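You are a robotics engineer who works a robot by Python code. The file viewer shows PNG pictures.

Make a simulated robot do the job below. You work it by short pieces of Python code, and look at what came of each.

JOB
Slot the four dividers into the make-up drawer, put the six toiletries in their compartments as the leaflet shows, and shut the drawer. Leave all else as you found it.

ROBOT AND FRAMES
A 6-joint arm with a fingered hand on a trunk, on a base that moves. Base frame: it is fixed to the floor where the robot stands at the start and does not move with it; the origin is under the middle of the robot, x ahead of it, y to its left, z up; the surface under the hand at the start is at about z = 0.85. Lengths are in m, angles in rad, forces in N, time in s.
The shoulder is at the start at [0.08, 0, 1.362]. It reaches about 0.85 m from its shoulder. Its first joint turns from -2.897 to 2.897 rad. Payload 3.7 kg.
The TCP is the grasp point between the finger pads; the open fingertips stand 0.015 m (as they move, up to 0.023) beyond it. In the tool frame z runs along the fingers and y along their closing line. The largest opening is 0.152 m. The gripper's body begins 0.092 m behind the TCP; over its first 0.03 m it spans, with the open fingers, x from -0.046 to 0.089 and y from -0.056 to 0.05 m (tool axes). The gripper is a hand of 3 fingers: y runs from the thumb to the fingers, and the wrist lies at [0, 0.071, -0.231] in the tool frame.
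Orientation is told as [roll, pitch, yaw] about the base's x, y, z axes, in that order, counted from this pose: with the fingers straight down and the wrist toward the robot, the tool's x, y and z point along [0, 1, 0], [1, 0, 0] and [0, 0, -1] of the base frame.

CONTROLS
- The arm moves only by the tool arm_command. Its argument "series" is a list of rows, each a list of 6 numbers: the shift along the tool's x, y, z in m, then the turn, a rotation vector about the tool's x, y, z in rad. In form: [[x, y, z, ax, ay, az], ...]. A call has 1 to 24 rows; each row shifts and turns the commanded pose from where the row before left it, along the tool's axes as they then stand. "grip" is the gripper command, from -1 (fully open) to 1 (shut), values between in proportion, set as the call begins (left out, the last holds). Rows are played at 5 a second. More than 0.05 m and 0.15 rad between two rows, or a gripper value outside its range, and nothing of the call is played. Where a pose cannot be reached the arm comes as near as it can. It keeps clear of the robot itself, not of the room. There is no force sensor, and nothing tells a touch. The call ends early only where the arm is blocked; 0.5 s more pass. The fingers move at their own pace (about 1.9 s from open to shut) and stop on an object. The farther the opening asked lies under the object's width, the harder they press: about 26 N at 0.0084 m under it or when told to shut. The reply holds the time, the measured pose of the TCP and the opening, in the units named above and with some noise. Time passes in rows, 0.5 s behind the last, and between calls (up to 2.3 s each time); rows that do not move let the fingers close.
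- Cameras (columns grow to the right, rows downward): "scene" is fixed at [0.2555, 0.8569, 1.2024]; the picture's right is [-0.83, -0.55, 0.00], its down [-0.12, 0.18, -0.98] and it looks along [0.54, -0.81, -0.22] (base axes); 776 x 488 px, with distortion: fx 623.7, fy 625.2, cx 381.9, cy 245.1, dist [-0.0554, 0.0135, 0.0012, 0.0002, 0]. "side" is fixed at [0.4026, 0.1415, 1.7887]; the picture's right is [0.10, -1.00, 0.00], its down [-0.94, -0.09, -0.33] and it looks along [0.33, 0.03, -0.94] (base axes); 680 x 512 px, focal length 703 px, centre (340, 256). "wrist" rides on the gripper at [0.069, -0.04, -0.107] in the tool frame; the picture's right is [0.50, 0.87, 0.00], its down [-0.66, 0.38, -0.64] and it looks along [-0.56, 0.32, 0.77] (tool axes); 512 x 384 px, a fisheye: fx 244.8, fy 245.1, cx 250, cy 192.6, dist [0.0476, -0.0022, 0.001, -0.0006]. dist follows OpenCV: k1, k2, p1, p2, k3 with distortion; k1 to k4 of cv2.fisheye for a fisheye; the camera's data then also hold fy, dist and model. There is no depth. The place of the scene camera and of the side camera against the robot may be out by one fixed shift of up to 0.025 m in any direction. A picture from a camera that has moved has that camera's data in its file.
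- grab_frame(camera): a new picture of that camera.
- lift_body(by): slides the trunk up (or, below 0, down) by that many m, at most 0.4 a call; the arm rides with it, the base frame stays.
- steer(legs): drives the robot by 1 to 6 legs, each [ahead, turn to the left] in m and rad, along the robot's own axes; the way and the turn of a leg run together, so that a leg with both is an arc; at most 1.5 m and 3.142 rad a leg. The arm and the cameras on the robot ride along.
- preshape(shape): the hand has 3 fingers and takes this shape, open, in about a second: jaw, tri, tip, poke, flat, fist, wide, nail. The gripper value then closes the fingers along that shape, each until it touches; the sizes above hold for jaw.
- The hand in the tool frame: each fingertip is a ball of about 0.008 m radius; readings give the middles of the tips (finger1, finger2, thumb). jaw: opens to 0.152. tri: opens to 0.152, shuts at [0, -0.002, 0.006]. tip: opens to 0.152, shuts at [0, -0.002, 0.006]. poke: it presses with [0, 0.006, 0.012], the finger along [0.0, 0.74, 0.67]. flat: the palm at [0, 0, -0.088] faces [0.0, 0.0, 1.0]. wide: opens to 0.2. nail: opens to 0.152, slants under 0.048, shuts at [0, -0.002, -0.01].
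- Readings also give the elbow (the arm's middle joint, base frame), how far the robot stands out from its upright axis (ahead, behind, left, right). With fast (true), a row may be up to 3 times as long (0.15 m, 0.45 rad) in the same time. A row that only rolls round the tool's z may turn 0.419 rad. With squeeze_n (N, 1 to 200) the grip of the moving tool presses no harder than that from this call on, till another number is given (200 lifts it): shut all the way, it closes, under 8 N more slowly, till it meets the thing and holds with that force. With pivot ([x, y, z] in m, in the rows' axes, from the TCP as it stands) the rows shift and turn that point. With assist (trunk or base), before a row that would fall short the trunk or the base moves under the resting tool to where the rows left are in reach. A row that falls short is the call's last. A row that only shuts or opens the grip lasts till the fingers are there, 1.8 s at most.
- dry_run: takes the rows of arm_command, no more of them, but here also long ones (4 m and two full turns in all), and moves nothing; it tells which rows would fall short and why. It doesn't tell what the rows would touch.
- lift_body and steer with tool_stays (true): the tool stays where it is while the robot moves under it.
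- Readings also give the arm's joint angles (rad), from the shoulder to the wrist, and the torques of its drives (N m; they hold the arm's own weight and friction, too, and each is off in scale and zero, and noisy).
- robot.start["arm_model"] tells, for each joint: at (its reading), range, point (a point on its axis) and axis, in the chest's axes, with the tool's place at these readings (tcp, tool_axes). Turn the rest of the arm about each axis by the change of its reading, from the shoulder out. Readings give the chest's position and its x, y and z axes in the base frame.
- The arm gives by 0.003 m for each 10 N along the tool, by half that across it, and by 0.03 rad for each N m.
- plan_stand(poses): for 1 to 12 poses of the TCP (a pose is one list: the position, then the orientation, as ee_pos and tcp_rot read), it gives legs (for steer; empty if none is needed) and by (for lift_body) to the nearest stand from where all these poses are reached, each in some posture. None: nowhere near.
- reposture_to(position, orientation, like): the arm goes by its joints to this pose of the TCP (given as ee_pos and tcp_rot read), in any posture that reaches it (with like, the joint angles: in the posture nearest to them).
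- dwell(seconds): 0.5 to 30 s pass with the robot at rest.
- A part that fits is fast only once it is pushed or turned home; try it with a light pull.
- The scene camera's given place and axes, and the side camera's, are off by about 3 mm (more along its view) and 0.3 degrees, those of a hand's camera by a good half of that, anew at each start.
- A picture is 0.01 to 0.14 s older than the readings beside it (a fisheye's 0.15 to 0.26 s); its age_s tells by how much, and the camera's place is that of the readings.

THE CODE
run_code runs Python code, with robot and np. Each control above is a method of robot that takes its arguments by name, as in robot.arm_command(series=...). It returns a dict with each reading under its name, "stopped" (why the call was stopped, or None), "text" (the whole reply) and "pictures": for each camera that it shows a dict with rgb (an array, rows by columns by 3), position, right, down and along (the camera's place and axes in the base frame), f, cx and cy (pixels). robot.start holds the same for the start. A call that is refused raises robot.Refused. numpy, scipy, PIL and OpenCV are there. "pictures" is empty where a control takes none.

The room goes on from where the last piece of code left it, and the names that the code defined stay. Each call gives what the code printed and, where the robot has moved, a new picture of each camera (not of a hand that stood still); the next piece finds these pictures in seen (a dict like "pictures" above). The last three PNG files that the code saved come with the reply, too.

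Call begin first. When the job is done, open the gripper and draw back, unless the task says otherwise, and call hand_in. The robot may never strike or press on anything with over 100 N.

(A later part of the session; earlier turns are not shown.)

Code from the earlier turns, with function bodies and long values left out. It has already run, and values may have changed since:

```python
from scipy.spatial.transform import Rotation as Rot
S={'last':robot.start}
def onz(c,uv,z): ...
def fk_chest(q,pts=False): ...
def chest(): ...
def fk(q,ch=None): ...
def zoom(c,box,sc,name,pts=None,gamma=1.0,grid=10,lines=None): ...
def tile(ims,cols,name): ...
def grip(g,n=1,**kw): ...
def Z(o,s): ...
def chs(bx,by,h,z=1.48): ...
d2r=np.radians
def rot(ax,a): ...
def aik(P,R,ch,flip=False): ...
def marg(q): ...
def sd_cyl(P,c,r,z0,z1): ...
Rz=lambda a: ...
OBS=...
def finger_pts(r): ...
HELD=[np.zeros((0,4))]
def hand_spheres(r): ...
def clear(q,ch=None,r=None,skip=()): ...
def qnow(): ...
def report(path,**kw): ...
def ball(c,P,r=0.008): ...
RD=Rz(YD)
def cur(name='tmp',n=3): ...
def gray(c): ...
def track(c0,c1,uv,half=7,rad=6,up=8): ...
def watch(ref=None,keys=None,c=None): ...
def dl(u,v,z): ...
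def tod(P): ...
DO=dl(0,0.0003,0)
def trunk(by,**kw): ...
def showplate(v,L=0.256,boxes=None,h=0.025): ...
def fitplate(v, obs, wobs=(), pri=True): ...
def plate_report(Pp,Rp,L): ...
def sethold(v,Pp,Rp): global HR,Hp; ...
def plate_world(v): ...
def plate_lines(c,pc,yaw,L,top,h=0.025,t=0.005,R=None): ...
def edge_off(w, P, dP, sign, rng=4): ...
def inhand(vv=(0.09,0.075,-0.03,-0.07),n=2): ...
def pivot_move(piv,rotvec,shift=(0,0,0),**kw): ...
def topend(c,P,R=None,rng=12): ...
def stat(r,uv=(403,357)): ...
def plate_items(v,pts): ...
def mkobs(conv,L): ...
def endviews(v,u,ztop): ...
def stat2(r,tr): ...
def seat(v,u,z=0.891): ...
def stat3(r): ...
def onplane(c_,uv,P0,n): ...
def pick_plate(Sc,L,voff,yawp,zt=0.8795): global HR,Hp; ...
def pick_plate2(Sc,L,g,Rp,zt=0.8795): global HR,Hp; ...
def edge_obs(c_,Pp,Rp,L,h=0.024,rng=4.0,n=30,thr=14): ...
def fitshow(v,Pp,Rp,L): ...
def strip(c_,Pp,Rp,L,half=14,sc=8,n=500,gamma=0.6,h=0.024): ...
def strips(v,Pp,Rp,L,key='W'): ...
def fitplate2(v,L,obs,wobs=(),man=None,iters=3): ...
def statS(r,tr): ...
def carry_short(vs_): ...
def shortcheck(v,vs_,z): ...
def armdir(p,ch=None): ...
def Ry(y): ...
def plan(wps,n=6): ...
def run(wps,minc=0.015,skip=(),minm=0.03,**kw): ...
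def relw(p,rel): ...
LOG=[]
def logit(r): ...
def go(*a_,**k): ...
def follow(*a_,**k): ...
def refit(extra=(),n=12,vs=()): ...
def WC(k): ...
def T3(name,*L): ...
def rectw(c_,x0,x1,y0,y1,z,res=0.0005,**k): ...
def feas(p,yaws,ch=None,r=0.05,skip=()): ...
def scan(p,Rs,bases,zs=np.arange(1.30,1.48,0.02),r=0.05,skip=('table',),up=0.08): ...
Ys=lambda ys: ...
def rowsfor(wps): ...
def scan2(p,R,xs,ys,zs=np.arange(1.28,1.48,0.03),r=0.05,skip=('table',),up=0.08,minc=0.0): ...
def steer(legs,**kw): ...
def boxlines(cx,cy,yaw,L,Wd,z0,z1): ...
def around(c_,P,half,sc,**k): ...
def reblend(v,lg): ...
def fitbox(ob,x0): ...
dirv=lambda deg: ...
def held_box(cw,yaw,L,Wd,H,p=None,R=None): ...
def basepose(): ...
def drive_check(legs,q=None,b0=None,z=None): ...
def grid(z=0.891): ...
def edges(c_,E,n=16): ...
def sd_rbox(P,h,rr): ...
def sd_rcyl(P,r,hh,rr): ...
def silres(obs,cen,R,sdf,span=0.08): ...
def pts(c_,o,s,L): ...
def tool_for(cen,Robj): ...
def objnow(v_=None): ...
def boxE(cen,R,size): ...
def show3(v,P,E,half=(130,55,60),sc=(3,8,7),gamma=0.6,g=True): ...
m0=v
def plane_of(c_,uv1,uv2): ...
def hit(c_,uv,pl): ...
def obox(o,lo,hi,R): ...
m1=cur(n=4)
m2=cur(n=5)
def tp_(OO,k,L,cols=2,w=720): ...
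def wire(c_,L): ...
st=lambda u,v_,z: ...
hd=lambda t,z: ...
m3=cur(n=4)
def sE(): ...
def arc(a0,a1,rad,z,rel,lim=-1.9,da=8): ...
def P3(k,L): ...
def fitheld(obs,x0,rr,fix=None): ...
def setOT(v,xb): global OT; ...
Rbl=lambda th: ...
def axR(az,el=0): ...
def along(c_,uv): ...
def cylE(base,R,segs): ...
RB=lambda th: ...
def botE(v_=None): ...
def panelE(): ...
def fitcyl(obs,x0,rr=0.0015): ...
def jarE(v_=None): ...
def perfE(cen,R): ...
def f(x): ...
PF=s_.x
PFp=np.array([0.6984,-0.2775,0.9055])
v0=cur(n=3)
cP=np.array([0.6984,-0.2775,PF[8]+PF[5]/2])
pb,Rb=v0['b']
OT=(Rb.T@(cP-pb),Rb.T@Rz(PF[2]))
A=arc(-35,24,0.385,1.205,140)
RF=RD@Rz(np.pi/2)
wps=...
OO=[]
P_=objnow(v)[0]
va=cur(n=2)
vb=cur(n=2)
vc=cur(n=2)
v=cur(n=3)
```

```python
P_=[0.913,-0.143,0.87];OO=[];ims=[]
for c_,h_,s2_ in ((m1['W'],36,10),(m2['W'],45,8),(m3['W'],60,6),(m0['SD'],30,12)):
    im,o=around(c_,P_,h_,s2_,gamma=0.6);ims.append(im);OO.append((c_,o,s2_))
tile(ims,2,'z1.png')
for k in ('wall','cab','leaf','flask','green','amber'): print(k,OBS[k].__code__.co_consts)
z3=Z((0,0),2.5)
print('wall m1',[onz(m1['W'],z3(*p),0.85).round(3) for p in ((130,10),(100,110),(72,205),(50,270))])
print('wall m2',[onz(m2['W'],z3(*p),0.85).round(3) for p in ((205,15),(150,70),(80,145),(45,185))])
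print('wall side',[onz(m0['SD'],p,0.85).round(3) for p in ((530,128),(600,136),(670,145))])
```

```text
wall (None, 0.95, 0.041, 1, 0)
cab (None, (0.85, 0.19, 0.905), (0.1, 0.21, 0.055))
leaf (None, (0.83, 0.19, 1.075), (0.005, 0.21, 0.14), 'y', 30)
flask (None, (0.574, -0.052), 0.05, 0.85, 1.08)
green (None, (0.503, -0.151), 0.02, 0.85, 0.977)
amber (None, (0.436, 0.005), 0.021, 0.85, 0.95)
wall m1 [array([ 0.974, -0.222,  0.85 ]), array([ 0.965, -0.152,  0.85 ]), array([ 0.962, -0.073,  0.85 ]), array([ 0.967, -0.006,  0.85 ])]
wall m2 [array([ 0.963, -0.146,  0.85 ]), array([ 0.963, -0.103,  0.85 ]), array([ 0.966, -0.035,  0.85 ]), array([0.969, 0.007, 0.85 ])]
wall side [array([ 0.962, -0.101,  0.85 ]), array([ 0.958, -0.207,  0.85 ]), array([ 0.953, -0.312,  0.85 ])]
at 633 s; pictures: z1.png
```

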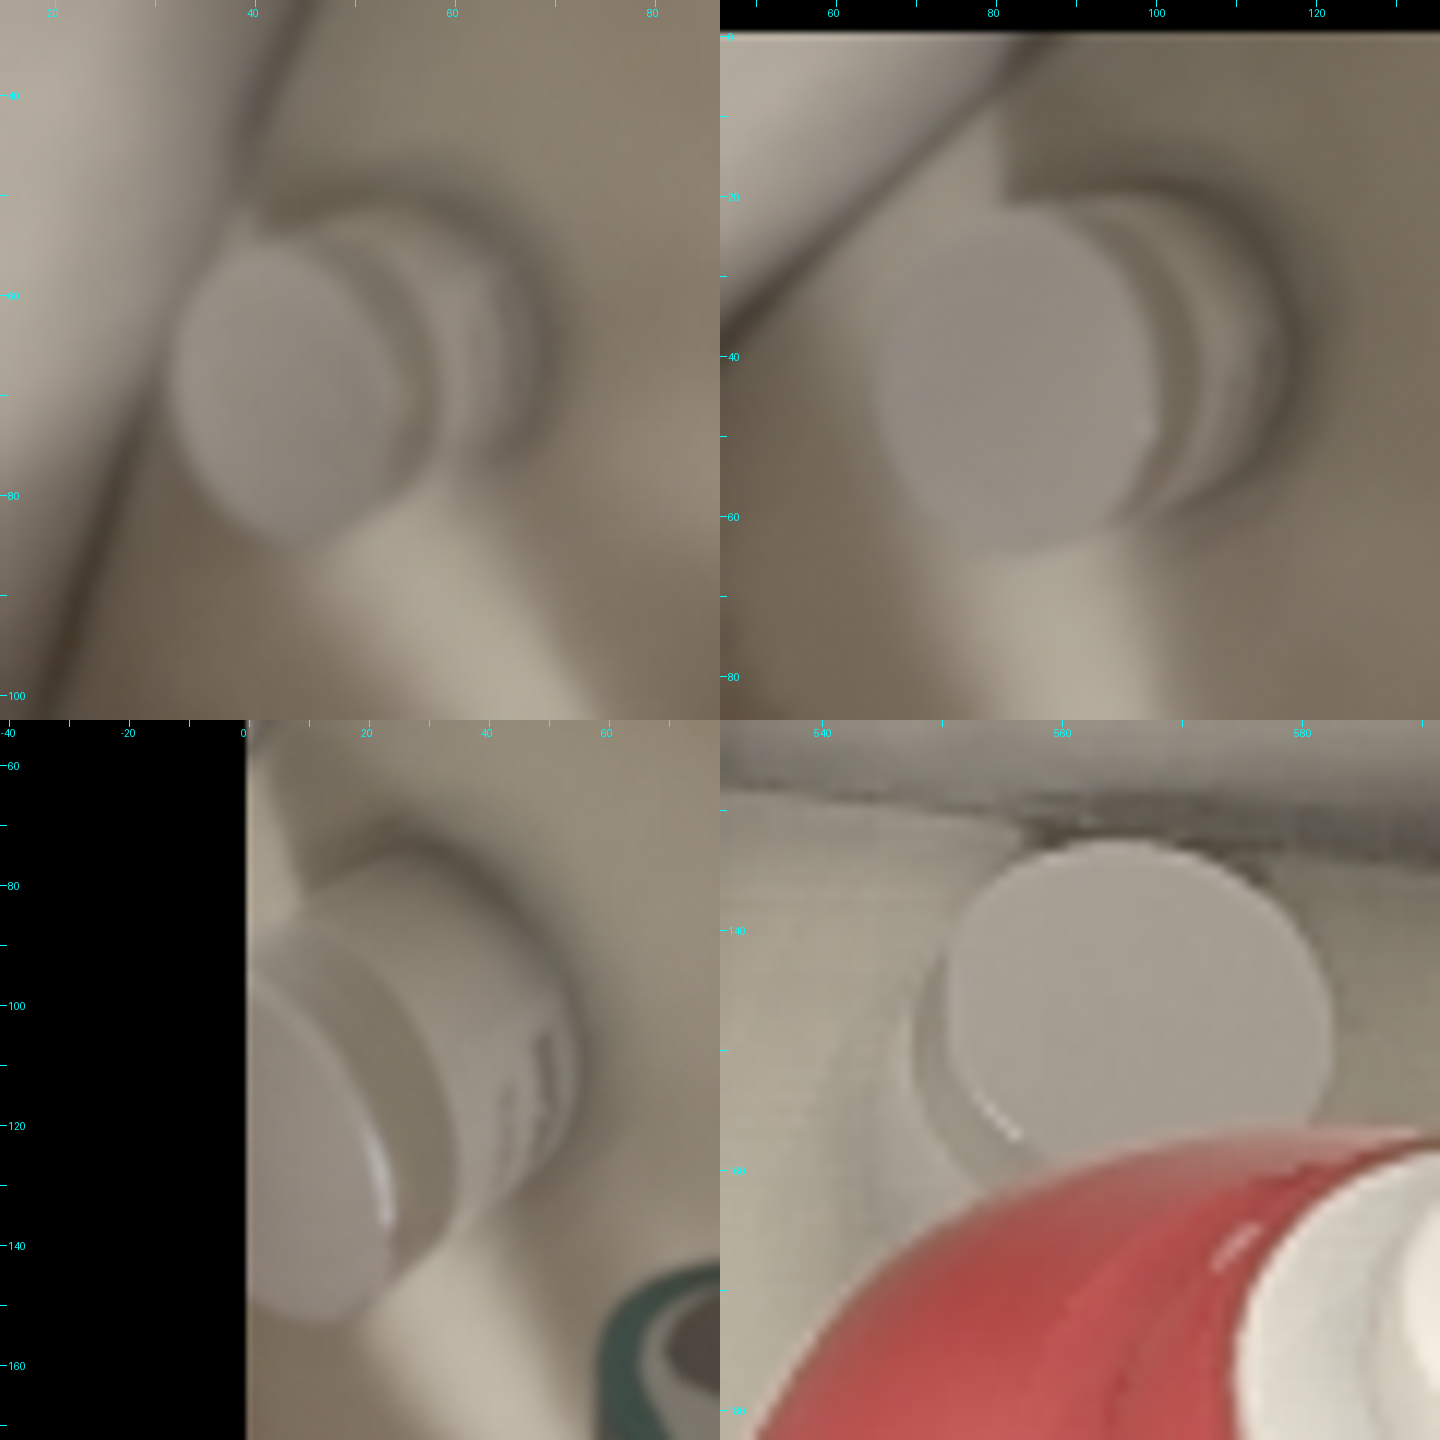

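```python
obs=tp_(OO,0,[(170,370),(200,275),(270,237),(395,205),(490,250),(535,350),(500,455),(380,520),(290,545),(205,490)])\
+tp_(OO,1,[(875,380),(915,265),(1020,208),(1150,193),(1240,240),(1285,360),(1250,460),(1130,525),(1020,555),(920,495)])\
+tp_(OO,2,[(310,900),(400,847),(490,890),(560,990),(580,1090),(540,1170),(440,1255),(330,1322)])\
+tp_(OO,3,[(955,925),(1020,862),(1120,838),(1230,865),(1310,945),(1335,1030),(1318,1110)])
GJ=fitcyl(obs,[0.913,-0.143,0.024,0.038]);fitcyl(obs[:28],GJ)
# thermos check
def circ(cx,cy,r_,z): return [(np.array([cx+r_*np.cos(t0),cy+r_*np.sin(t0),z]),np.array([cx+r_*np.cos(t0+0.4),cy+r_*np.sin(t0+0.4),z])) for t0 in np.arange(0,6.3,0.4)]
TE=sum([circ(0.758,-0.113,r_,z) for r_,z in ((0.056,0.85),(0.056,0.95),(0.056,1.05),(0.056,1.085),(0.03,1.12))],[])
CE=boxE(np.array([0.85,0.19,0.905]),RD,[0.2,0.42,0.11])
tile([zoom(m0['SD'],(400,80,680,320),2.5,None,gamma=0.7,lines=edges(m0['SD'],TE+CE,3)),zoom(m0['SC'],(340,120,560,360),2.5,None,gamma=0.7,lines=edges(m0['SC'],TE+CE,3)),zoom(m2['W'],(0,0,280,384),1.6,None,gamma=0.7,lines=edges(m2['W'],TE+CE,8))],3,'z1.png')
```

```text
[ 0.9129 -0.143   0.0237  0.0412] [ 0.8  1.3  1.  -0.9 -2.8 -1.6  0.5  0.8  0.5  1.  -0.4 -0.2  0.7  0.  -1.4 -0.8  0.4  0.6 -0.3 -1.3 -0.   1.2 -1.7 -1.8 -0.9  0.1  0.3 -0.9 -0.3
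 -0.6 -0.6 -0.   0.1  0.5  1.2]
[ 0.9138 -0.141   0.0243  0.0384] [ 1.1  1.6  1.1 -0.8 -1.9 -0.8 -0.1 -0.2 -0.   1.  -0.7 -0.7  0.3 -0.1 -0.3  0.6  1.   0.4 -0.6 -1.6 -0.7  0.8 -1.  -0.9  0.1  0.3  0.5 -0.1]
at 633 s; pictures: none, as the robot has not moved
```

```python
zoom(m0['SD'],(400,80,680,320),3,'y1.png',gamma=0.7,lines=edges(m0['SD'],TE+CE,3))
zoom(m0['SC'],(340,120,560,360),3.5,'y2.png',gamma=0.7,lines=edges(m0['SC'],TE+CE,3))
zoom(m2['W'],(0,0,280,384),2.5,'y3.png',gamma=0.7,lines=edges(m2['W'],TE+CE,8))
```

```text
at 633 s; pictures: y1.png, y2.png, y3.png
```

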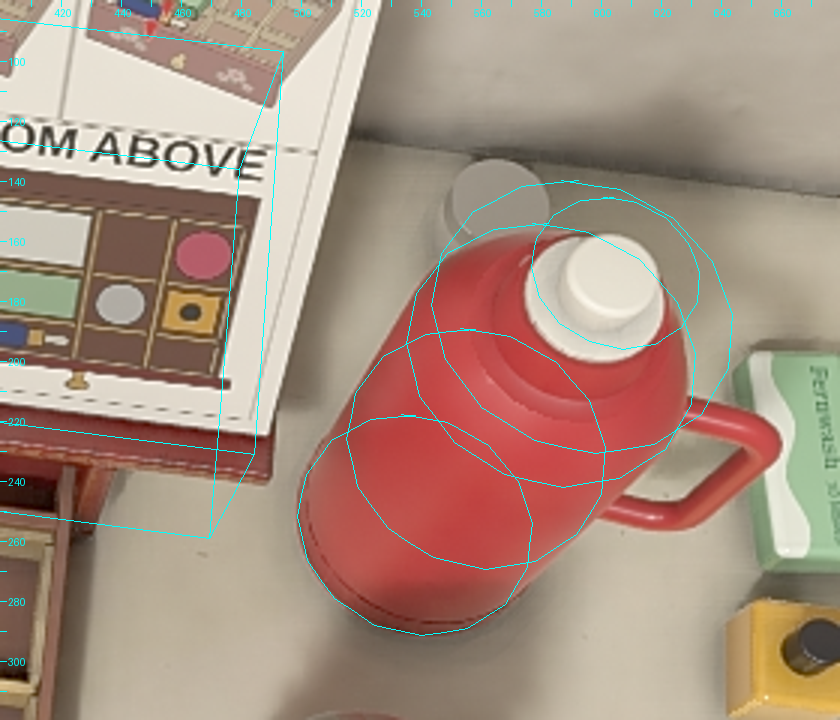

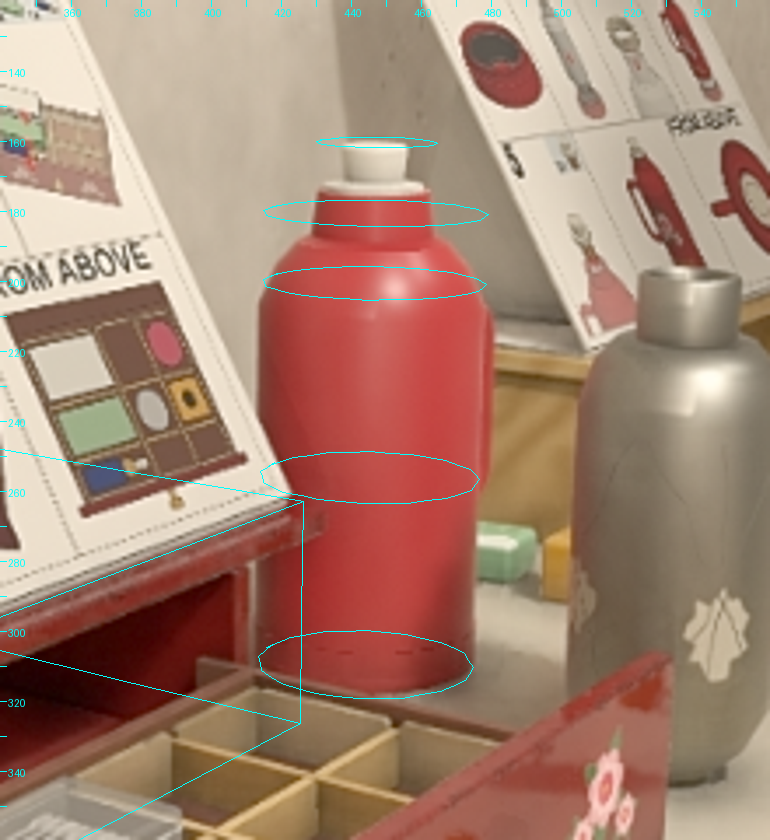

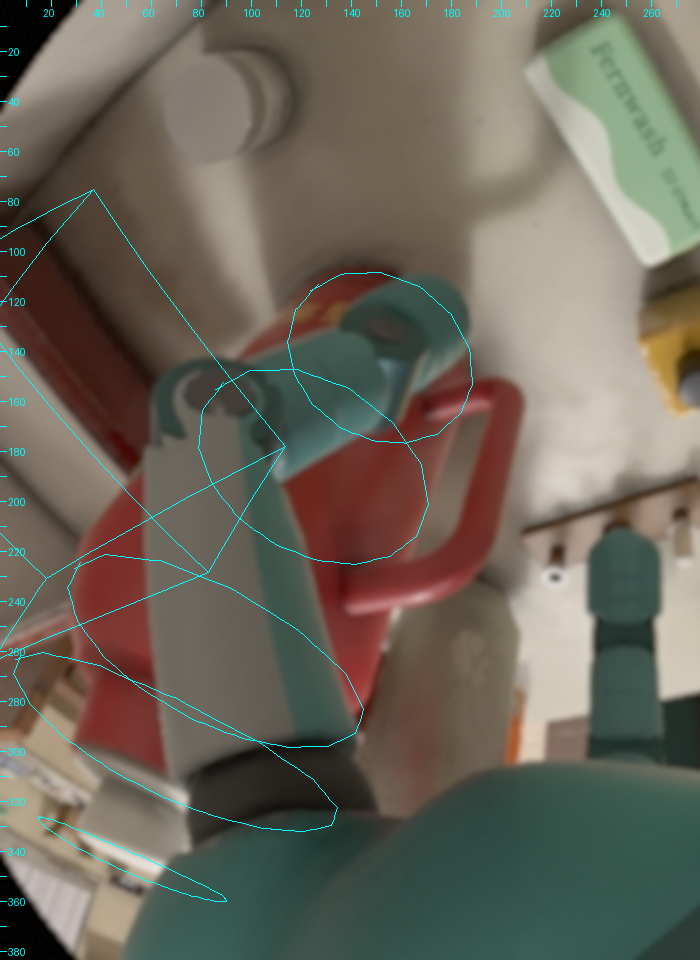

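```python
TC=(0.757,-0.113)
OBS['thermos']=lambda P:np.minimum.reduce([sd_cyl(P,TC,0.057,0.85,1.052),sd_cyl(P,TC,0.047,0.85,1.072),sd_cyl(P,TC,0.032,0.85,1.10),sd_cyl(P,TC,0.02,0.85,1.123)])
OBS['wall']=lambda P:(0.958+0.041*(P[:,1]+0.143))-P[:,0]
OBS['cab']=obox(DO,[0.097,-0.222,0.935],[0.31,0.215,0.957],RD)
OBS['cabbody']=obox(DO,[0.108,-0.155,0.85],[0.31,0.155,0.94],RD)
OBS['leaf']=obox(dl(0.108,0,0.96),[0,-0.215,0],[0.07,0.215,0.305],RD@Rot.from_euler('y',d2r(30)).as_matrix())
GC=np.array([0.9133,-0.142,0.877])
def gpose(x):
    R=Rot.from_rotvec([d2r(x[1]),d2r(x[2]),0]).as_matrix()@Ry(x[0]);return GC-0.006*R[:,2],R
def score(x,verbose=False):
    p,R=gpose(x);ch=chs(x[3]-0.08,x[4],0,x[5]);o=[];ms=[]
    for dz in (0,0.03):
        q=aik(p+[0,0,dz],R,ch)
        if q is None: return -1
        ms.append(marg(q));cl=clear(q,ch=ch,r=0.038,skip=('table',));o.append(cl[0][0])
        if verbose: print(q.round(2),round(ms[-1],2),cl[:5])
    return min(min(o),0.02)+min(0,min(ms)-0.12)*0.1-0.0003*np.hypot(x[1],x[2])
from scipy.optimize import differential_evolution
import time;t0=time.time()
res_=[]
for yb_ in ((90,170),(170,270)):
    s_=differential_evolution(lambda x:-score(x),[yb_,(-25,35),(-35,5),(0.25,0.41),(-0.62,-0.1),(1.25,1.47)],popsize=10,maxiter=40,seed=1,tol=1e-4,polish=False)
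    print(s_.x.round(3),-s_.fun,time.time()-t0);score(s_.x,True);res_.append(s_.x)
```

```text
[113.053  31.949 -17.263   0.388  -0.505   1.329] 0.005105638819138622 10.280903100967407
[-0.61  0.74  0.    0.93 -0.41 -1.32 -1.16] 0.27 [(0.016, 'thermos', 'wr'), (0.016, 'wall', 'fing'), (0.019, 'thandle', 'fore'), (0.071, 'cab', 'fing'), (0.076, 'stand', 'cam')]
[-0.61  0.75  0.    1.04 -0.41 -1.42 -1.2 ] 0.32 [(0.016, 'wall', 'fing'), (0.028, 'thermos', 'fing'), (0.038, 'thandle', 'fore'), (0.069, 'cab', 'fing'), (0.07, 'stand', 'cam')]
[205.51   29.901 -33.709   0.383  -0.414   1.332] -0.0035178440058637964 21.5797061920166
[-0.38  0.26  0.    1.39  0.72 -0.24  2.61] 0.39 [(0.01, 'thandle', 'wr'), (0.01, 'thermos', 'palm'), (0.01, 'wall', 'cam'), (0.037, 'stand', 'wr'), (0.047, 'leaf2', 'wr')]
[-0.38  0.26  0.    1.51  0.5  -0.34  2.84] 0.16 [(0.01, 'thandle', 'wr'), (0.01, 'thermos', 'palm'), (0.01, 'wall', 'cam'), (0.047, 'stand', 'fore'), (0.051, 'leaf2', 'wr')]
at 633 s; pictures: none, as the robot has not moved
```

```python
def score2(x,T,verbose=False):
    xx=[x[0],T*np.cos(d2r(x[1])),-T*np.sin(d2r(x[1])),x[2],x[3],x[4]]
    p,R=gpose(xx);ch=chs(xx[3]-0.08,xx[4],0,xx[5]);o=[];ms=[]
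    for dz in (0,0.03):
        q=aik(p+[0,0,dz],R,ch)
        if q is None: return -1
        ms.append(marg(q));cl=clear(q,ch=ch,r=0.038,skip=('table',));o.append(cl[0][0])
        if verbose: print('   ',q.round(2),round(ms[-1],2),cl[:5])
    return min(o)+0.2*np.mean([min(c_[0],0.03) for c_ in cl[:4]])+min(0,min(ms)-0.12)*0.1
for T in (15,22,28,34):
    s_=differential_evolution(lambda x:-score2(x,T),[(90,160),(0,100),(0.25,0.41),(-0.66,-0.2),(1.25,1.47)],popsize=10,maxiter=30,seed=1,tol=1e-4,polish=False)
    print(T,s_.x.round(3),-s_.fun);score2(s_.x,T,True)
```

```text
15 [105.05   31.92    0.406  -0.419   1.362] 0.00465
    [-0.57  0.86  0.    0.66 -0.55 -1.53 -1.17] 0.13 [(0.001, 'wall', 'fing'), (0.002, 'thermos', 'fore'), (0.044, 'leaf', 'wr'), (0.048, 'thandle', 'fore'), (0.06, 'cab', 'fing')]
    [-0.57  0.84  0.    0.82 -0.55 -1.65 -1.24] 0.21 [(0.001, 'wall', 'fing'), (0.012, 'thermos', 'fore'), (0.044, 'leaf', 'wr'), (0.06, 'cab', 'fing'), (0.061, 'thandle', 'fore')]
22 [109.797  31.611   0.41   -0.489   1.347] 0.012400000000000001
    [-0.66  0.88  0.    0.65 -0.53 -1.44 -1.11] 0.13 [(0.008, 'wall', 'palm'), (0.009, 'thermos', 'fore'), (0.04, 'thandle', 'fore'), (0.063, 'cab', 'fing'), (0.072, 'leaf', 'wr')]
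    [-0.66  0.86  0.    0.81 -0.52 -1.56 -1.17] 0.2 [(0.008, 'wall', 'palm'), (0.02, 'thermos', 'fore'), (0.056, 'thandle', 'fore'), (0.062, 'cab', 'fing'), (0.072, 'leaf', 'wr')]
28 [110.118  28.358   0.408  -0.509   1.287] 0.01585
    [-0.66  0.83  0.    0.96 -0.46 -1.59 -1.19] 0.28 [(0.011, 'wall', 'palm'), (0.012, 'thermos', 'wr'), (0.016, 'thandle', 'fore'), (0.068, 'cab', 'fing'), (0.078, 'leaf2', 'fore')]
    [-0.66  0.85  0.    1.04 -0.47 -1.68 -1.24] 0.32 [(0.011, 'wall', 'palm'), (0.026, 'thermos', 'wr'), (0.033, 'thandle', 'fore'), (0.066, 'cab', 'fing'), (0.08, 'stand', 'cam')]
34 [113.193  27.548   0.404  -0.316   1.42 ] 0.02015
    [-0.27  0.41  0.    1.2  -0.3  -1.17 -1.49] 0.4 [(0.015, 'thermos', 'wr'), (0.015, 'wall', 'palm'), (0.018, 'thandle', 'fore'), (0.07, 'cab', 'fing'), (0.076, 'stand', 'cam')]
    [-0.27  0.41  0.    1.32 -0.29 -1.28 -1.52] 0.46 [(0.015, 'wall', 'palm'), (0.028, 'thermos', 'fore'), (0.036, 'thandle', 'fore'), (0.067, 'cab', 'fing'), (0.071, 'stand', 'cam')]
at 633 s; pictures: none, as the robot has not moved
```

```python
def gpose3(yaw,T,lean,top=0.8835):
    R=rot(np.cross([0,0,1.],dirv(lean)),d2r(T))@Ry(yaw)
    hs=[(R@[0.0315*np.cos(d2r(an)),0.0315*np.sin(d2r(an)),0])[2] for an in (30,150,270)]
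    cz=top-max(hs);return np.array([0.9133,-0.142,cz])-0.006*R[:,2],R,cz+min(hs)
def score3(x,T,verbose=False):
    p,R,lo=gpose3(x[0],T,x[1]);ch=chs(x[2]-0.08,x[3],0,x[4]);o=[];ms=[]
    for dz in (0,0.035):
        q=aik(p+[0,0,dz],R,ch)
        if q is None: return -1
        ms.append(marg(q));cl=clear(q,ch=ch,r=0.038,skip=('table',));o.append(cl)
        if verbose: print('   ',round(lo,3),q.round(2),round(ms[-1],2),cl[:5])
    return min(c_[0][0] for c_ in o)+0.2*np.mean([min(c_[0],0.03) for c_ in o[0][:4]])+min(0,min(ms)-0.12)*0.1
for T in (14,20,26):
  for yb_ in ((-80,40),(60,160)):
    s_=differential_evolution(lambda x:-score3(x,T),[yb_,(170,280),(0.25,0.46),(-0.70,-0.1),(1.25,1.47)],popsize=10,maxiter=30,seed=1,tol=1e-4,polish=False)
    print(T,s_.x.round(3),-s_.fun);score3(s_.x,T,True)
```

```text
14 [-38.06  189.34    0.449  -0.262   1.465] -0.00445
    0.871 [-0.14  0.58  0.    0.81  0.49 -1.66  0.72] 0.21 [(-0.007, 'wall', 'fing'), (0.014, 'leaf', 'cam'), (0.019, 'thermos', 'palm'), (0.025, 'cab', 'cam'), (0.073, 'thandle', 'palm')]
    0.871 [-0.14  0.54  0.    1.02  0.5  -1.81  0.8 ] 0.2 [(-0.007, 'wall', 'fing'), (0.002, 'leaf', 'cam'), (0.019, 'thermos', 'palm'), (0.059, 'cab', 'cam'), (0.073, 'thandle', 'palm')]
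14 [106.089 233.979   0.451  -0.495   1.332] 0.00525
    0.871 [-0.74  0.92  0.    0.65 -0.57 -1.66 -1.07] 0.12 [(0.002, 'wall', 'palm'), (0.003, 'thermos', 'fore'), (0.039, 'leaf', 'wr'), (0.045, 'thandle', 'fore'), (0.058, 'cab', 'fing')]
    0.871 [-0.74  0.9   0.    0.81 -0.58 -1.78 -1.15] 0.2 [(0.002, 'wall', 'palm'), (0.015, 'thermos', 'fore'), (0.039, 'leaf', 'wr'), (0.056, 'thandle', 'fore'), (0.059, 'cab', 'fing')]
20 [-21.437 196.329   0.437  -0.347   1.436] 0.0081
    0.865 [-0.33  0.64  0.    0.81  0.42 -1.66  0.62] 0.2 [(0.006, 'wall', 'wr'), (0.007, 'leaf', 'cam'), (0.008, 'thermos', 'palm'), (0.021, 'cab', 'cam'), (0.063, 'thandle', 'palm')]
    0.865 [-0.33  0.61  0.    1.    0.43 -1.8   0.68] 0.2 [(0.006, 'wall', 'wr'), (0.007, 'leaf', 'cam'), (0.008, 'thermos', 'palm'), (0.053, 'cab', 'cam'), (0.063, 'thandle', 'palm')]
20 [109.892 236.974   0.456  -0.541   1.311] 0.010700000000000001
    0.866 [-0.8   0.91  0.    0.72 -0.55 -1.62 -1.05] 0.16 [(0.007, 'thermos', 'wr'), (0.007, 'wall', 'palm'), (0.032, 'thandle', 'fore'), (0.061, 'cab', 'fing'), (0.063, 'leaf', 'wr')]
    0.866 [-0.8   0.91  0.    0.85 -0.56 -1.73 -1.12] 0.23 [(0.007, 'wall', 'palm'), (0.02, 'thermos', 'fore'), (0.051, 'thandle', 'fore'), (0.061, 'cab', 'fing'), (0.064, 'leaf', 'wr')]
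26 [-17.756 215.423   0.403  -0.217   1.434] 0.014
    0.862 [ 0.02  0.68  0.    0.67  0.42 -1.69  0.14] 0.14 [(0.01, 'thermos', 'cam'), (0.01, 'wall', 'fing'), (0.03, 'leaf', 'cam'), (0.039, 'cab', 'cam'), (0.058, 'thandle', 'palm')]
    0.862 [ 0.02  0.63  0.    0.91  0.44 -1.86  0.22] 0.15 [(0.01, 'thermos', 'cam'), (0.01, 'wall', 'fing'), (0.03, 'leaf', 'cam'), (0.058, 'thandle', 'palm'), (0.065, 'cab', 'cam')]
26 [109.779 241.944   0.383  -0.396   1.4  ] 0.01295
    0.861 [-0.46  0.72  0.    0.74 -0.46 -1.24 -1.24] 0.17 [(0.009, 'wall', 'palm'), (0.01, 'thermos', 'wr'), (0.036, 'thandle', 'fore'), (0.068, 'cab', 'fing'), (0.084, 'stand', 'cam')]
    0.861 [-0.46  0.69  0.    0.93 -0.44 -1.38 -1.31] 0.27 [(0.009, 'wall', 'palm'), (0.023, 'thermos', 'fore'), (0.054, 'thandle', 'fore'), (0.065, 'cab', 'fing'), (0.083, 'stand', 'cam')]
at 633 s; pictures: none, as the robot has not moved
```

```python
def allsph(q,ch,r):
    p,R=fk(q,ch);H,L=hand_spheres(r);P=p+H[:,:3]@R.T;rad=H[:,3]
    J=ch[0]+fk_chest(q,pts=True)@ch[1].T
    ex=[J[3]+s_*(J[5]-J[3]) for s_ in np.linspace(0,1,6)]
    return np.r_[P,ex],np.r_[rad,[0.07,0.06,0.05,0.048,0.048,0.05]]
v=cur(n=2)
Ps,rs=allsph(qnow(),chest(),0.0265)
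zoom(v['SC'],(400,40,700,300),4,'y1.png',gamma=0.6,lines=[ball(v['SC'],p,r_) for p,r_ in zip(Ps,rs)])
zoom(v['SD'],(300,190,540,512),3.2,'y2.png',gamma=0.6,lines=[ball(v['SD'],p,r_) for p,r_ in zip(Ps,rs) if r_>0.02])
```

```text
pose [0.6189 0.1062 1.0014] [-0.0006 -0.0024 -3.0561] read-cmd [-1.3 -1.8 -1.1] [-3.3  2.9 -0.9]
at 634 s; pictures: scene, wrist, side, y1.png, y2.png
```

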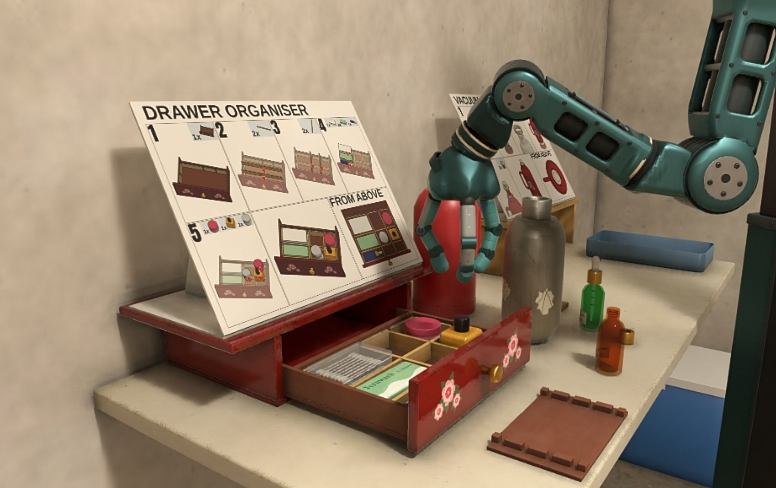

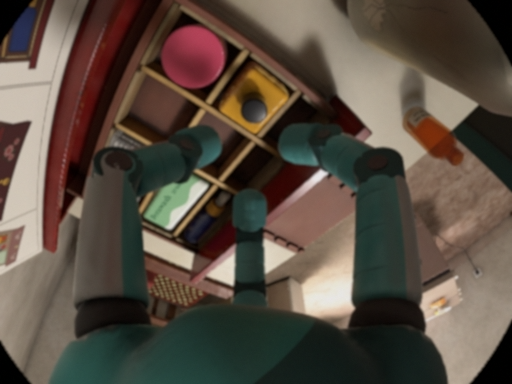

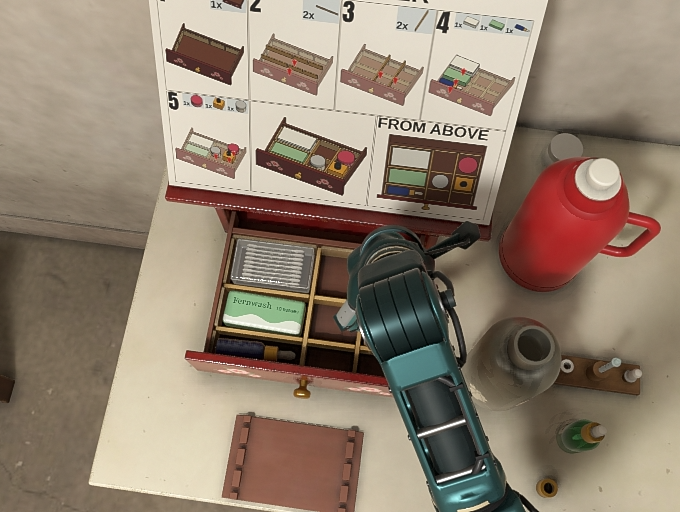

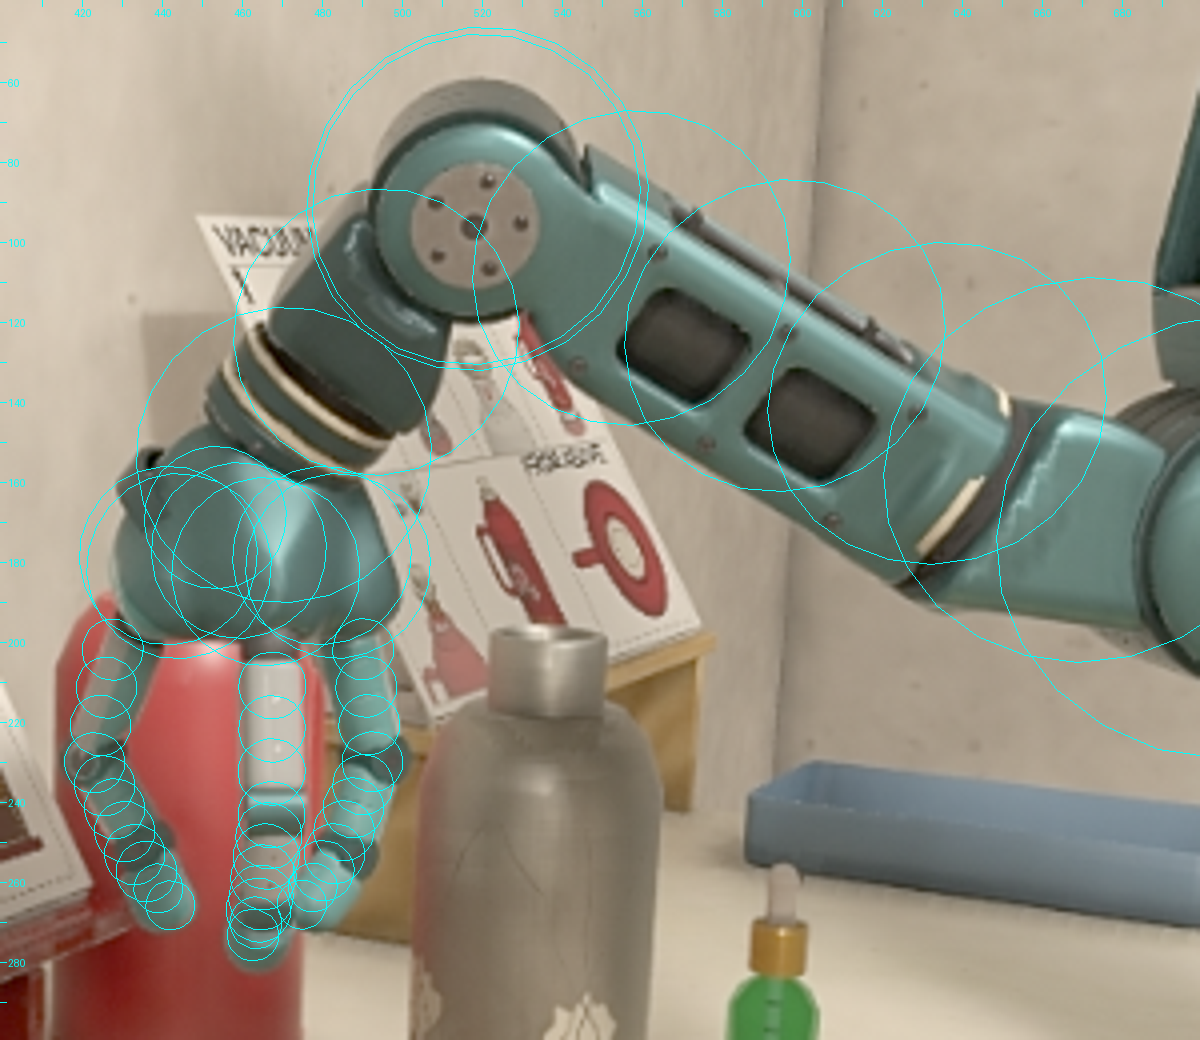

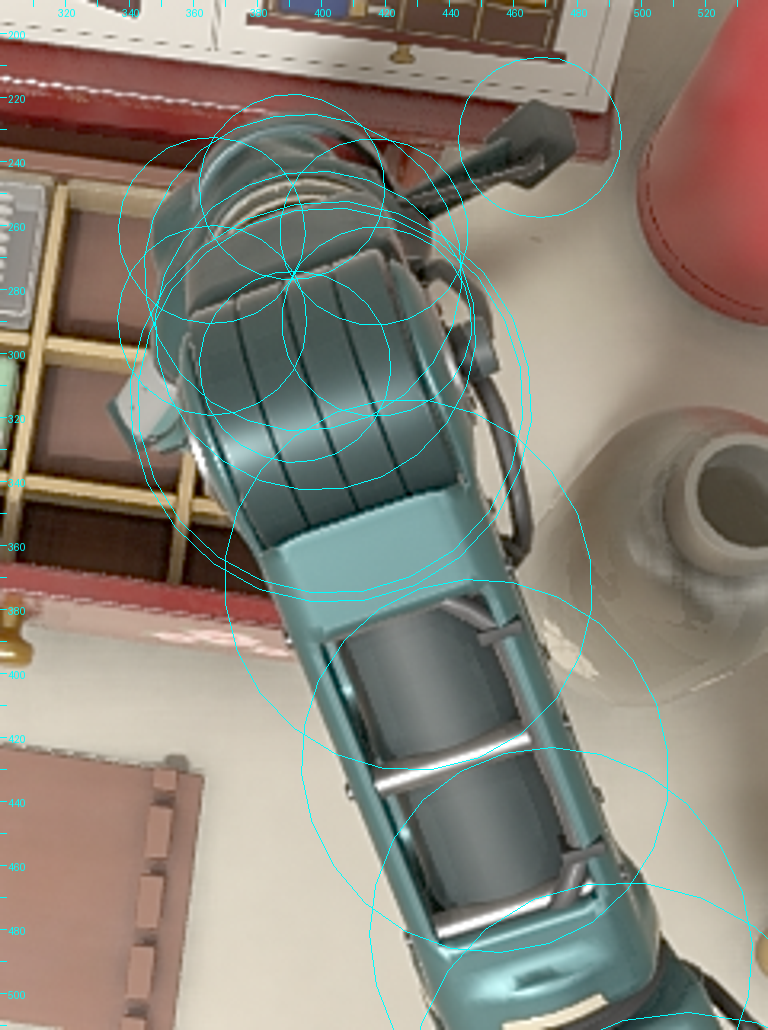

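```python
def hand_spheres(r):
    o=[];L=[]
    for ang in(30,150,270):
        for k,(rr,z) in enumerate(finger_pts(r)): o.append([rr*np.cos(d2r(ang)),rr*np.sin(d2r(ang)),z,0.0085 if k<2 else 0.0105]);L.append('fing')
    for ang in range(0,360,30): o.append([0.027*np.cos(d2r(ang)),0.027*np.sin(d2r(ang)),-0.112,0.026]);L.append('palm')
    o+= [[0,0.016,-0.157,0.038],[0,0.042,-0.19,0.043],[0,0.071,-0.231,0.05],[0.08,-0.046,-0.12,0.024],[0.055,-0.03,-0.128,0.015]];L+=['wr','wr','wr','cam','cam']
    for h_ in HELD[0]: o.append(list(h_));L.append('held')
    return np.array(o),L
for T in (18,22,25):
    s_=differential_evolution(lambda x:-score3(x,T),[(90,140),(200,270),(0.25,0.42),(-0.56,-0.25),(1.33,1.47)],popsize=10,maxiter=30,seed=1,tol=1e-4,polish=False)
    print(T,s_.x.round(3),-s_.fun);score3(s_.x,T,True)
for x in ([113,238,0.40,-0.42,1.38],[113,238,0.40,-0.47,1.36],[113,238,0.42,-0.42,1.38],[115,238,0.40,-0.37,1.40]):
    print(x);score3(x,24,True)
```

```text
18 [112.226 244.056   0.416  -0.473   1.344] 0.01075
    0.867 [-0.64  0.89  0.    0.66 -0.53 -1.48 -1.2 ] 0.13 [(0.007, 'wall', 'fing'), (0.008, 'thermos', 'fore'), (0.042, 'thandle', 'fore'), (0.059, 'cab', 'fing'), (0.064, 'leaf', 'wr')]
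    0.867 [-0.64  0.87  0.    0.83 -0.53 -1.61 -1.28] 0.21 [(0.007, 'wall', 'fing'), (0.02, 'thermos', 'fore'), (0.059, 'cab', 'fing'), (0.06, 'thandle', 'fore'), (0.064, 'leaf', 'wr')]
22 [114.349 242.786   0.414  -0.467   1.373] 0.015099999999999999
    0.864 [-0.62  0.8   0.    0.7  -0.52 -1.36 -1.19] 0.15 [(0.011, 'thermos', 'fore'), (0.011, 'wall', 'fing'), (0.039, 'thandle', 'fore'), (0.061, 'cab', 'fing'), (0.079, 'leaf', 'wr')]
    0.864 [-0.62  0.78  0.    0.88 -0.51 -1.49 -1.27] 0.24 [(0.011, 'wall', 'fing'), (0.023, 'thermos', 'fore'), (0.057, 'thandle', 'fore'), (0.06, 'cab', 'fing'), (0.079, 'leaf', 'fore')]
25 [115.362 244.877   0.39   -0.455   1.368] 0.01625
    0.862 [-0.56  0.81  0.    0.68 -0.48 -1.27 -1.24] 0.14 [(0.012, 'wall', 'palm'), (0.013, 'thermos', 'wr'), (0.036, 'thandle', 'fore'), (0.064, 'cab', 'fing'), (0.081, 'stand', 'cam')]
    0.862 [-0.56  0.79  0.    0.87 -0.46 -1.41 -1.32] 0.23 [(0.012, 'wall', 'palm'), (0.027, 'thermos', 'fore'), (0.054, 'thandle', 'fore'), (0.062, 'cab', 'fing'), (0.08, 'stand', 'cam')]
[113, 238, 0.4, -0.42, 1.38]
    0.863 [-0.54  0.68  0.    0.89 -0.51 -1.36 -1.26] 0.25 [(0.002, 'thermos', 'fore'), (0.012, 'wall', 'fing'), (0.024, 'thandle', 'fore'), (0.063, 'cab', 'fing'), (0.082, 'leaf', 'wr')]
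    0.863 [-0.54  0.67  0.    1.04 -0.5  -1.48 -1.33] 0.32 [(0.012, 'wall', 'fing'), (0.014, 'thermos', 'fore'), (0.044, 'thandle', 'fore'), (0.062, 'cab', 'fing'), (0.083, 'leaf', 'fore')]
[113, 238, 0.4, -0.47, 1.36]
    0.863 [-0.62  0.81  0.    0.71 -0.53 -1.35 -1.16] 0.16 [(0.003, 'thermos', 'fore'), (0.012, 'wall', 'fing'), (0.031, 'thandle', 'fore'), (0.063, 'cab', 'fing'), (0.082, 'leaf', 'wr')]
    0.863 [-0.62  0.79  0.    0.88 -0.52 -1.48 -1.24] 0.24 [(0.012, 'wall', 'fing'), (0.019, 'thermos', 'fore'), (0.05, 'thandle', 'fore'), (0.062, 'cab', 'fing'), (0.083, 'leaf', 'fore')]
[113, 238, 0.42, -0.42, 1.38]
    0.863 [-0.56  0.61  0.    1.03 -0.51 -1.42 -1.27] 0.32 [(0.002, 'thermos', 'fore'), (0.012, 'wall', 'fing'), (0.018, 'thandle', 'fore'), (0.063, 'cab', 'fing'), (0.082, 'leaf', 'wr')]
    0.863 [-0.56  0.61  0.    1.16 -0.51 -1.54 -1.34] 0.38 [(0.012, 'wall', 'fing'), (0.013, 'thermos', 'fore'), (0.039, 'thandle', 'fore'), (0.062, 'cab', 'fing'), (0.083, 'leaf', 'fore')]
[115, 238, 0.4, -0.37, 1.4]
    0.864 [-0.45  0.58  0.    1.01 -0.5  -1.3  -1.37] 0.3 [(-0.002, 'thermos', 'fore'), (0.014, 'wall', 'fing'), (0.022, 'thandle', 'fore'), (0.062, 'cab', 'fing'), (0.083, 'leaf', 'wr')]
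    0.864 [-0.45  0.57  0.    1.15 -0.48 -1.42 -1.43] 0.38 [(0.01, 'thermos', 'fore'), (0.014, 'wall', 'fing'), (0.042, 'thandle', 'fore'), (0.061, 'cab', 'fing'), (0.084, 'leaf', 'fore')]
at 634 s; pictures: none, as the robot has not moved
```

```python
for x in ([116,248,0.40,-0.455,1.37],[116,251,0.40,-0.455,1.37],[118,251,0.40,-0.455,1.37]):
    print(x);score3(x,25,True)
A=arc(24,25,0.375,1.185,140)
run([(dl(-0.02,-0.075,1.10),rot(np.cross(dirv(24),[0,0,1.]),d2r(6))@Ry(176)),(A[-1][0],A[-1][1])],minc=0.025)
bx,by,bh=basepose()
legs=[[-0.10,0],[0,d2r(88)-bh],[-0.275,0],[0,-d2r(88)]]
cl=drive_check(legs);assert cl[0]>0.04 and cl[1]>0.04
r=steer(legs[:3])
cl=drive_check([[0,-basepose()[2]]]);assert cl[0]>0.04 and cl[1]>0.04
r=steer([[0,-basepose()[2]]])
cl=drive_check([[0.32-basepose()[0],0]])
```

```text
[116, 248, 0.4, -0.455, 1.37]
    0.862 [-0.56  0.78  0.    0.75 -0.46 -1.3  -1.28] 0.18 [(0.009, 'wall', 'palm'), (0.018, 'thermos', 'wr'), (0.035, 'thandle', 'fore'), (0.064, 'cab', 'fing'), (0.079, 'stand', 'cam')]
    0.862 [-0.56  0.76  0.    0.92 -0.44 -1.44 -1.34] 0.26 [(0.009, 'wall', 'palm'), (0.031, 'thermos', 'fore'), (0.053, 'thandle', 'fore'), (0.062, 'cab', 'fing'), (0.079, 'stand', 'cam')]
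[116, 251, 0.4, -0.455, 1.37]
    0.861 [-0.55  0.79  0.    0.72 -0.44 -1.3  -1.29] 0.16 [(0.006, 'wall', 'palm'), (0.023, 'thermos', 'wr'), (0.039, 'thandle', 'fore'), (0.064, 'cab', 'fing'), (0.078, 'stand', 'cam')]
    0.861 [-0.55  0.77  0.    0.9  -0.42 -1.44 -1.35] 0.25 [(0.006, 'wall', 'palm'), (0.032, 'thermos', 'fing'), (0.057, 'thandle', 'fore'), (0.062, 'cab', 'fing'), (0.078, 'stand', 'cam')]
[118, 251, 0.4, -0.455, 1.37]
    0.861 [-0.56  0.78  0.    0.74 -0.44 -1.29 -1.32] 0.17 [(0.006, 'wall', 'palm'), (0.022, 'thermos', 'wr'), (0.037, 'thandle', 'fore'), (0.064, 'cab', 'fing'), (0.077, 'stand', 'cam')]
    0.861 [-0.56  0.76  0.    0.91 -0.43 -1.42 -1.38] 0.26 [(0.006, 'wall', 'palm'), (0.033, 'thermos', 'fing'), (0.055, 'thandle', 'fore'), (0.061, 'cab', 'fing'), (0.076, 'stand', 'cam')]
margin 0.07 jump 0.05 [(0.051, 'flask', 'fing'), (0.083, 'front', 'fing'), (0.101, 'cab', 'fing'), (0.107, 'leaf', 'fing')]
t 635.3 pos [0.6444, 0.1128, 1.1836] rot [-0.198, 0.24, 2.857] w 0.0376 stop None q [0.272, 0.293, 0.0, 2.487, -0.597, -1.899, -2.656]
end [ 0.179 -0.456 -0.   ] column gap 0.073 [(0.086, 'flask', 'fing'), (0.136, 'amber', 'fore'), (0.176, 'green', 'fore'), (0.178, 'leaf2', 'fing')]
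t 640.2 pos [0.358, -0.0492, 1.1838] rot [-0.206, 0.242, -2.776] w 0.0376 stop None q [0.271, 0.29, 0.0, 2.487, -0.597, -1.892, -2.653]
base [0.1782, -0.4584, 1.537] chest [0.1786, -0.4617, 1.4719] [0.454, 0.268, 0.304, 0.304]
end [ 0.178 -0.458 -0.   ] column gap 0.077 [(0.106, 'flask', 'fing'), (0.176, 'leaf2', 'fing'), (0.182, 'thandle', 'fing'), (0.183, 'thermos', 'fing')]
t 644.5 pos [0.597, -0.6219, 1.183] rot [-0.203, 0.242, 1.976] w 0.0376 stop None q [0.269, 0.288, 0.0, 2.487, -0.599, -1.89, -2.651]
base [0.1806, -0.4634, -0.001] chest [0.179, -0.4591, 1.4711] [0.456, 0.268, 0.304, 0.304]
end [ 0.32  -0.464 -0.057] column gap 0.098 [(0.076, 'leaf2', 'fing'), (0.171, 'wall', 'fing'), (0.184, 'stand', 'fing'), (0.202, 'standleg', 'fing')]
at 644 s; pictures: scene, wrist, side
```

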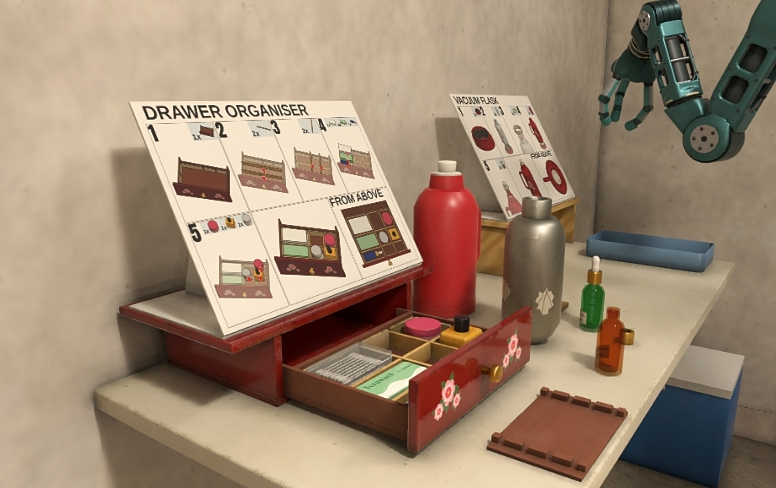

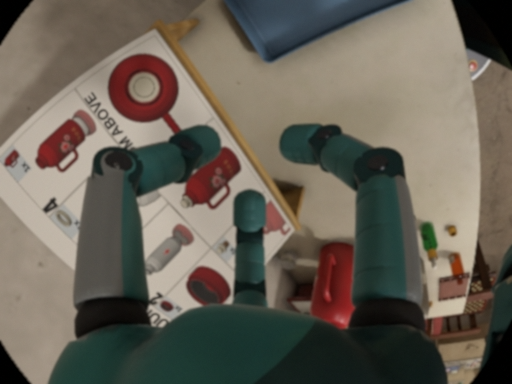

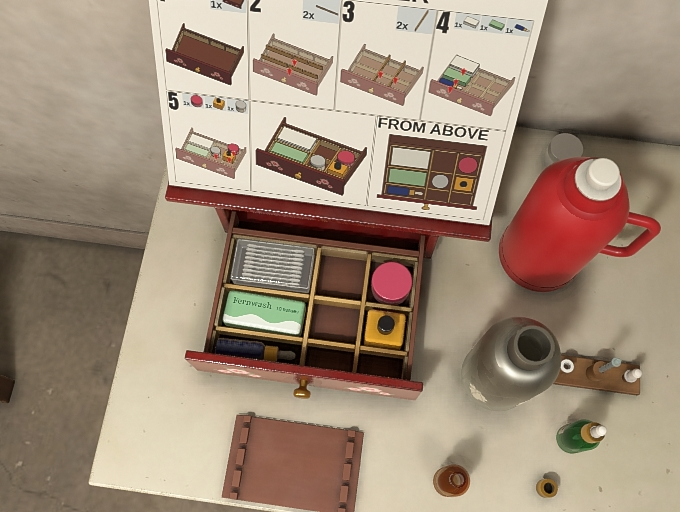

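```python
A=arc(-20,22,0.375,1.185,125)
run([(x[0],x[1]) for x in A],minc=0.04)
cl=drive_check([[0.32-basepose()[0],0]]);assert cl[0]>0.04
r=steer([[0.32-basepose()[0],0]])
grip(0.18)
PG,RG,lo=gpose3(116,25,247);print(PG,lo)
wps=[([0.82,-0.24,1.19],RG),(PG+[-0.025,-0.02,0.27],RG),(PG+[-0.008,-0.008,0.2],RG)]
report(plan(wps))
for dz in (0.2,0.15,0.1,0.05,0.02,0):
    for z in (1.47,1.42,1.37):
        ch=(np.r_[chest()[0][:2],z],chest()[1]);q=aik(PG+[0,0,dz],RG,ch)
        if q is not None: print(dz,z,round(marg(q),2),clear(q,ch=ch,skip=('table',))[:3])
```

```text
margin 0.06 jump 0.04 [(0.174, 'leaf2', 'fing'), (0.191, 'thandle', 'fing'), (0.206, 'flask', 'fing'), (0.207, 'thermos', 'fing')]
t 647.9 pos [0.6063, -0.3182, 1.1855] rot [-0.349, 0.234, 2.522] w 0.0376 stop None q [-0.616, 0.262, 0.0, 2.498, -0.777, -1.899, -2.412]
end [ 0.32  -0.463  0.057] column gap 0.098 [(0.079, 'leaf2', 'fing'), (0.156, 'thandle', 'fing'), (0.16, 'thermos', 'fing'), (0.162, 'wall', 'fing')]
t 649.7 pos [0.7473, -0.3185, 1.1829] rot [-0.349, 0.233, 2.52] w 0.0376 stop None q [-0.614, 0.26, 0.0, 2.496, -0.775, -1.897, -2.41]
base [0.3182, -0.4626, 0.0] chest [0.3215, -0.46, 1.4718] [0.478, 0.268, 0.304, 0.304]
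w 0.0615 [[0.0336, 0.0196, 0.0059], [-0.0337, 0.0191, 0.0056], [-0.0001, -0.0387, 0.0065]] None
[ 0.9123 -0.1443  0.8759] 0.8616983428381141
Traceback (most recent call last):
  File "code22", line 8, in report
    qs=[x[2] for x in path];m=min(marg(q) for q in qs)
                              ~~~^^^^^^^^^^^^^^^^^^^^^
  File "code22", line 8, in <genexpr>
    qs=[x[2] for x in path];m=min(marg(q) for q in qs)
                                  ~~~~^^^
  File "code15", line 32, in marg
    def marg(q): return -1 if q is None else min(margin(q),(q[3]-0.4)*0.5)
                                                 ~~~~~~^^^
  File "code3", line 29, in margin
    def margin(q): return np.min(np.minimum(q-RG[:,0],RG[:,1]-q)[JI])
                                            ~^~~~~~~~
ValueError: operands could not be broadcast together with shapes (7,) (3,)
at 651 s; pictures: scene, wrist, side
```

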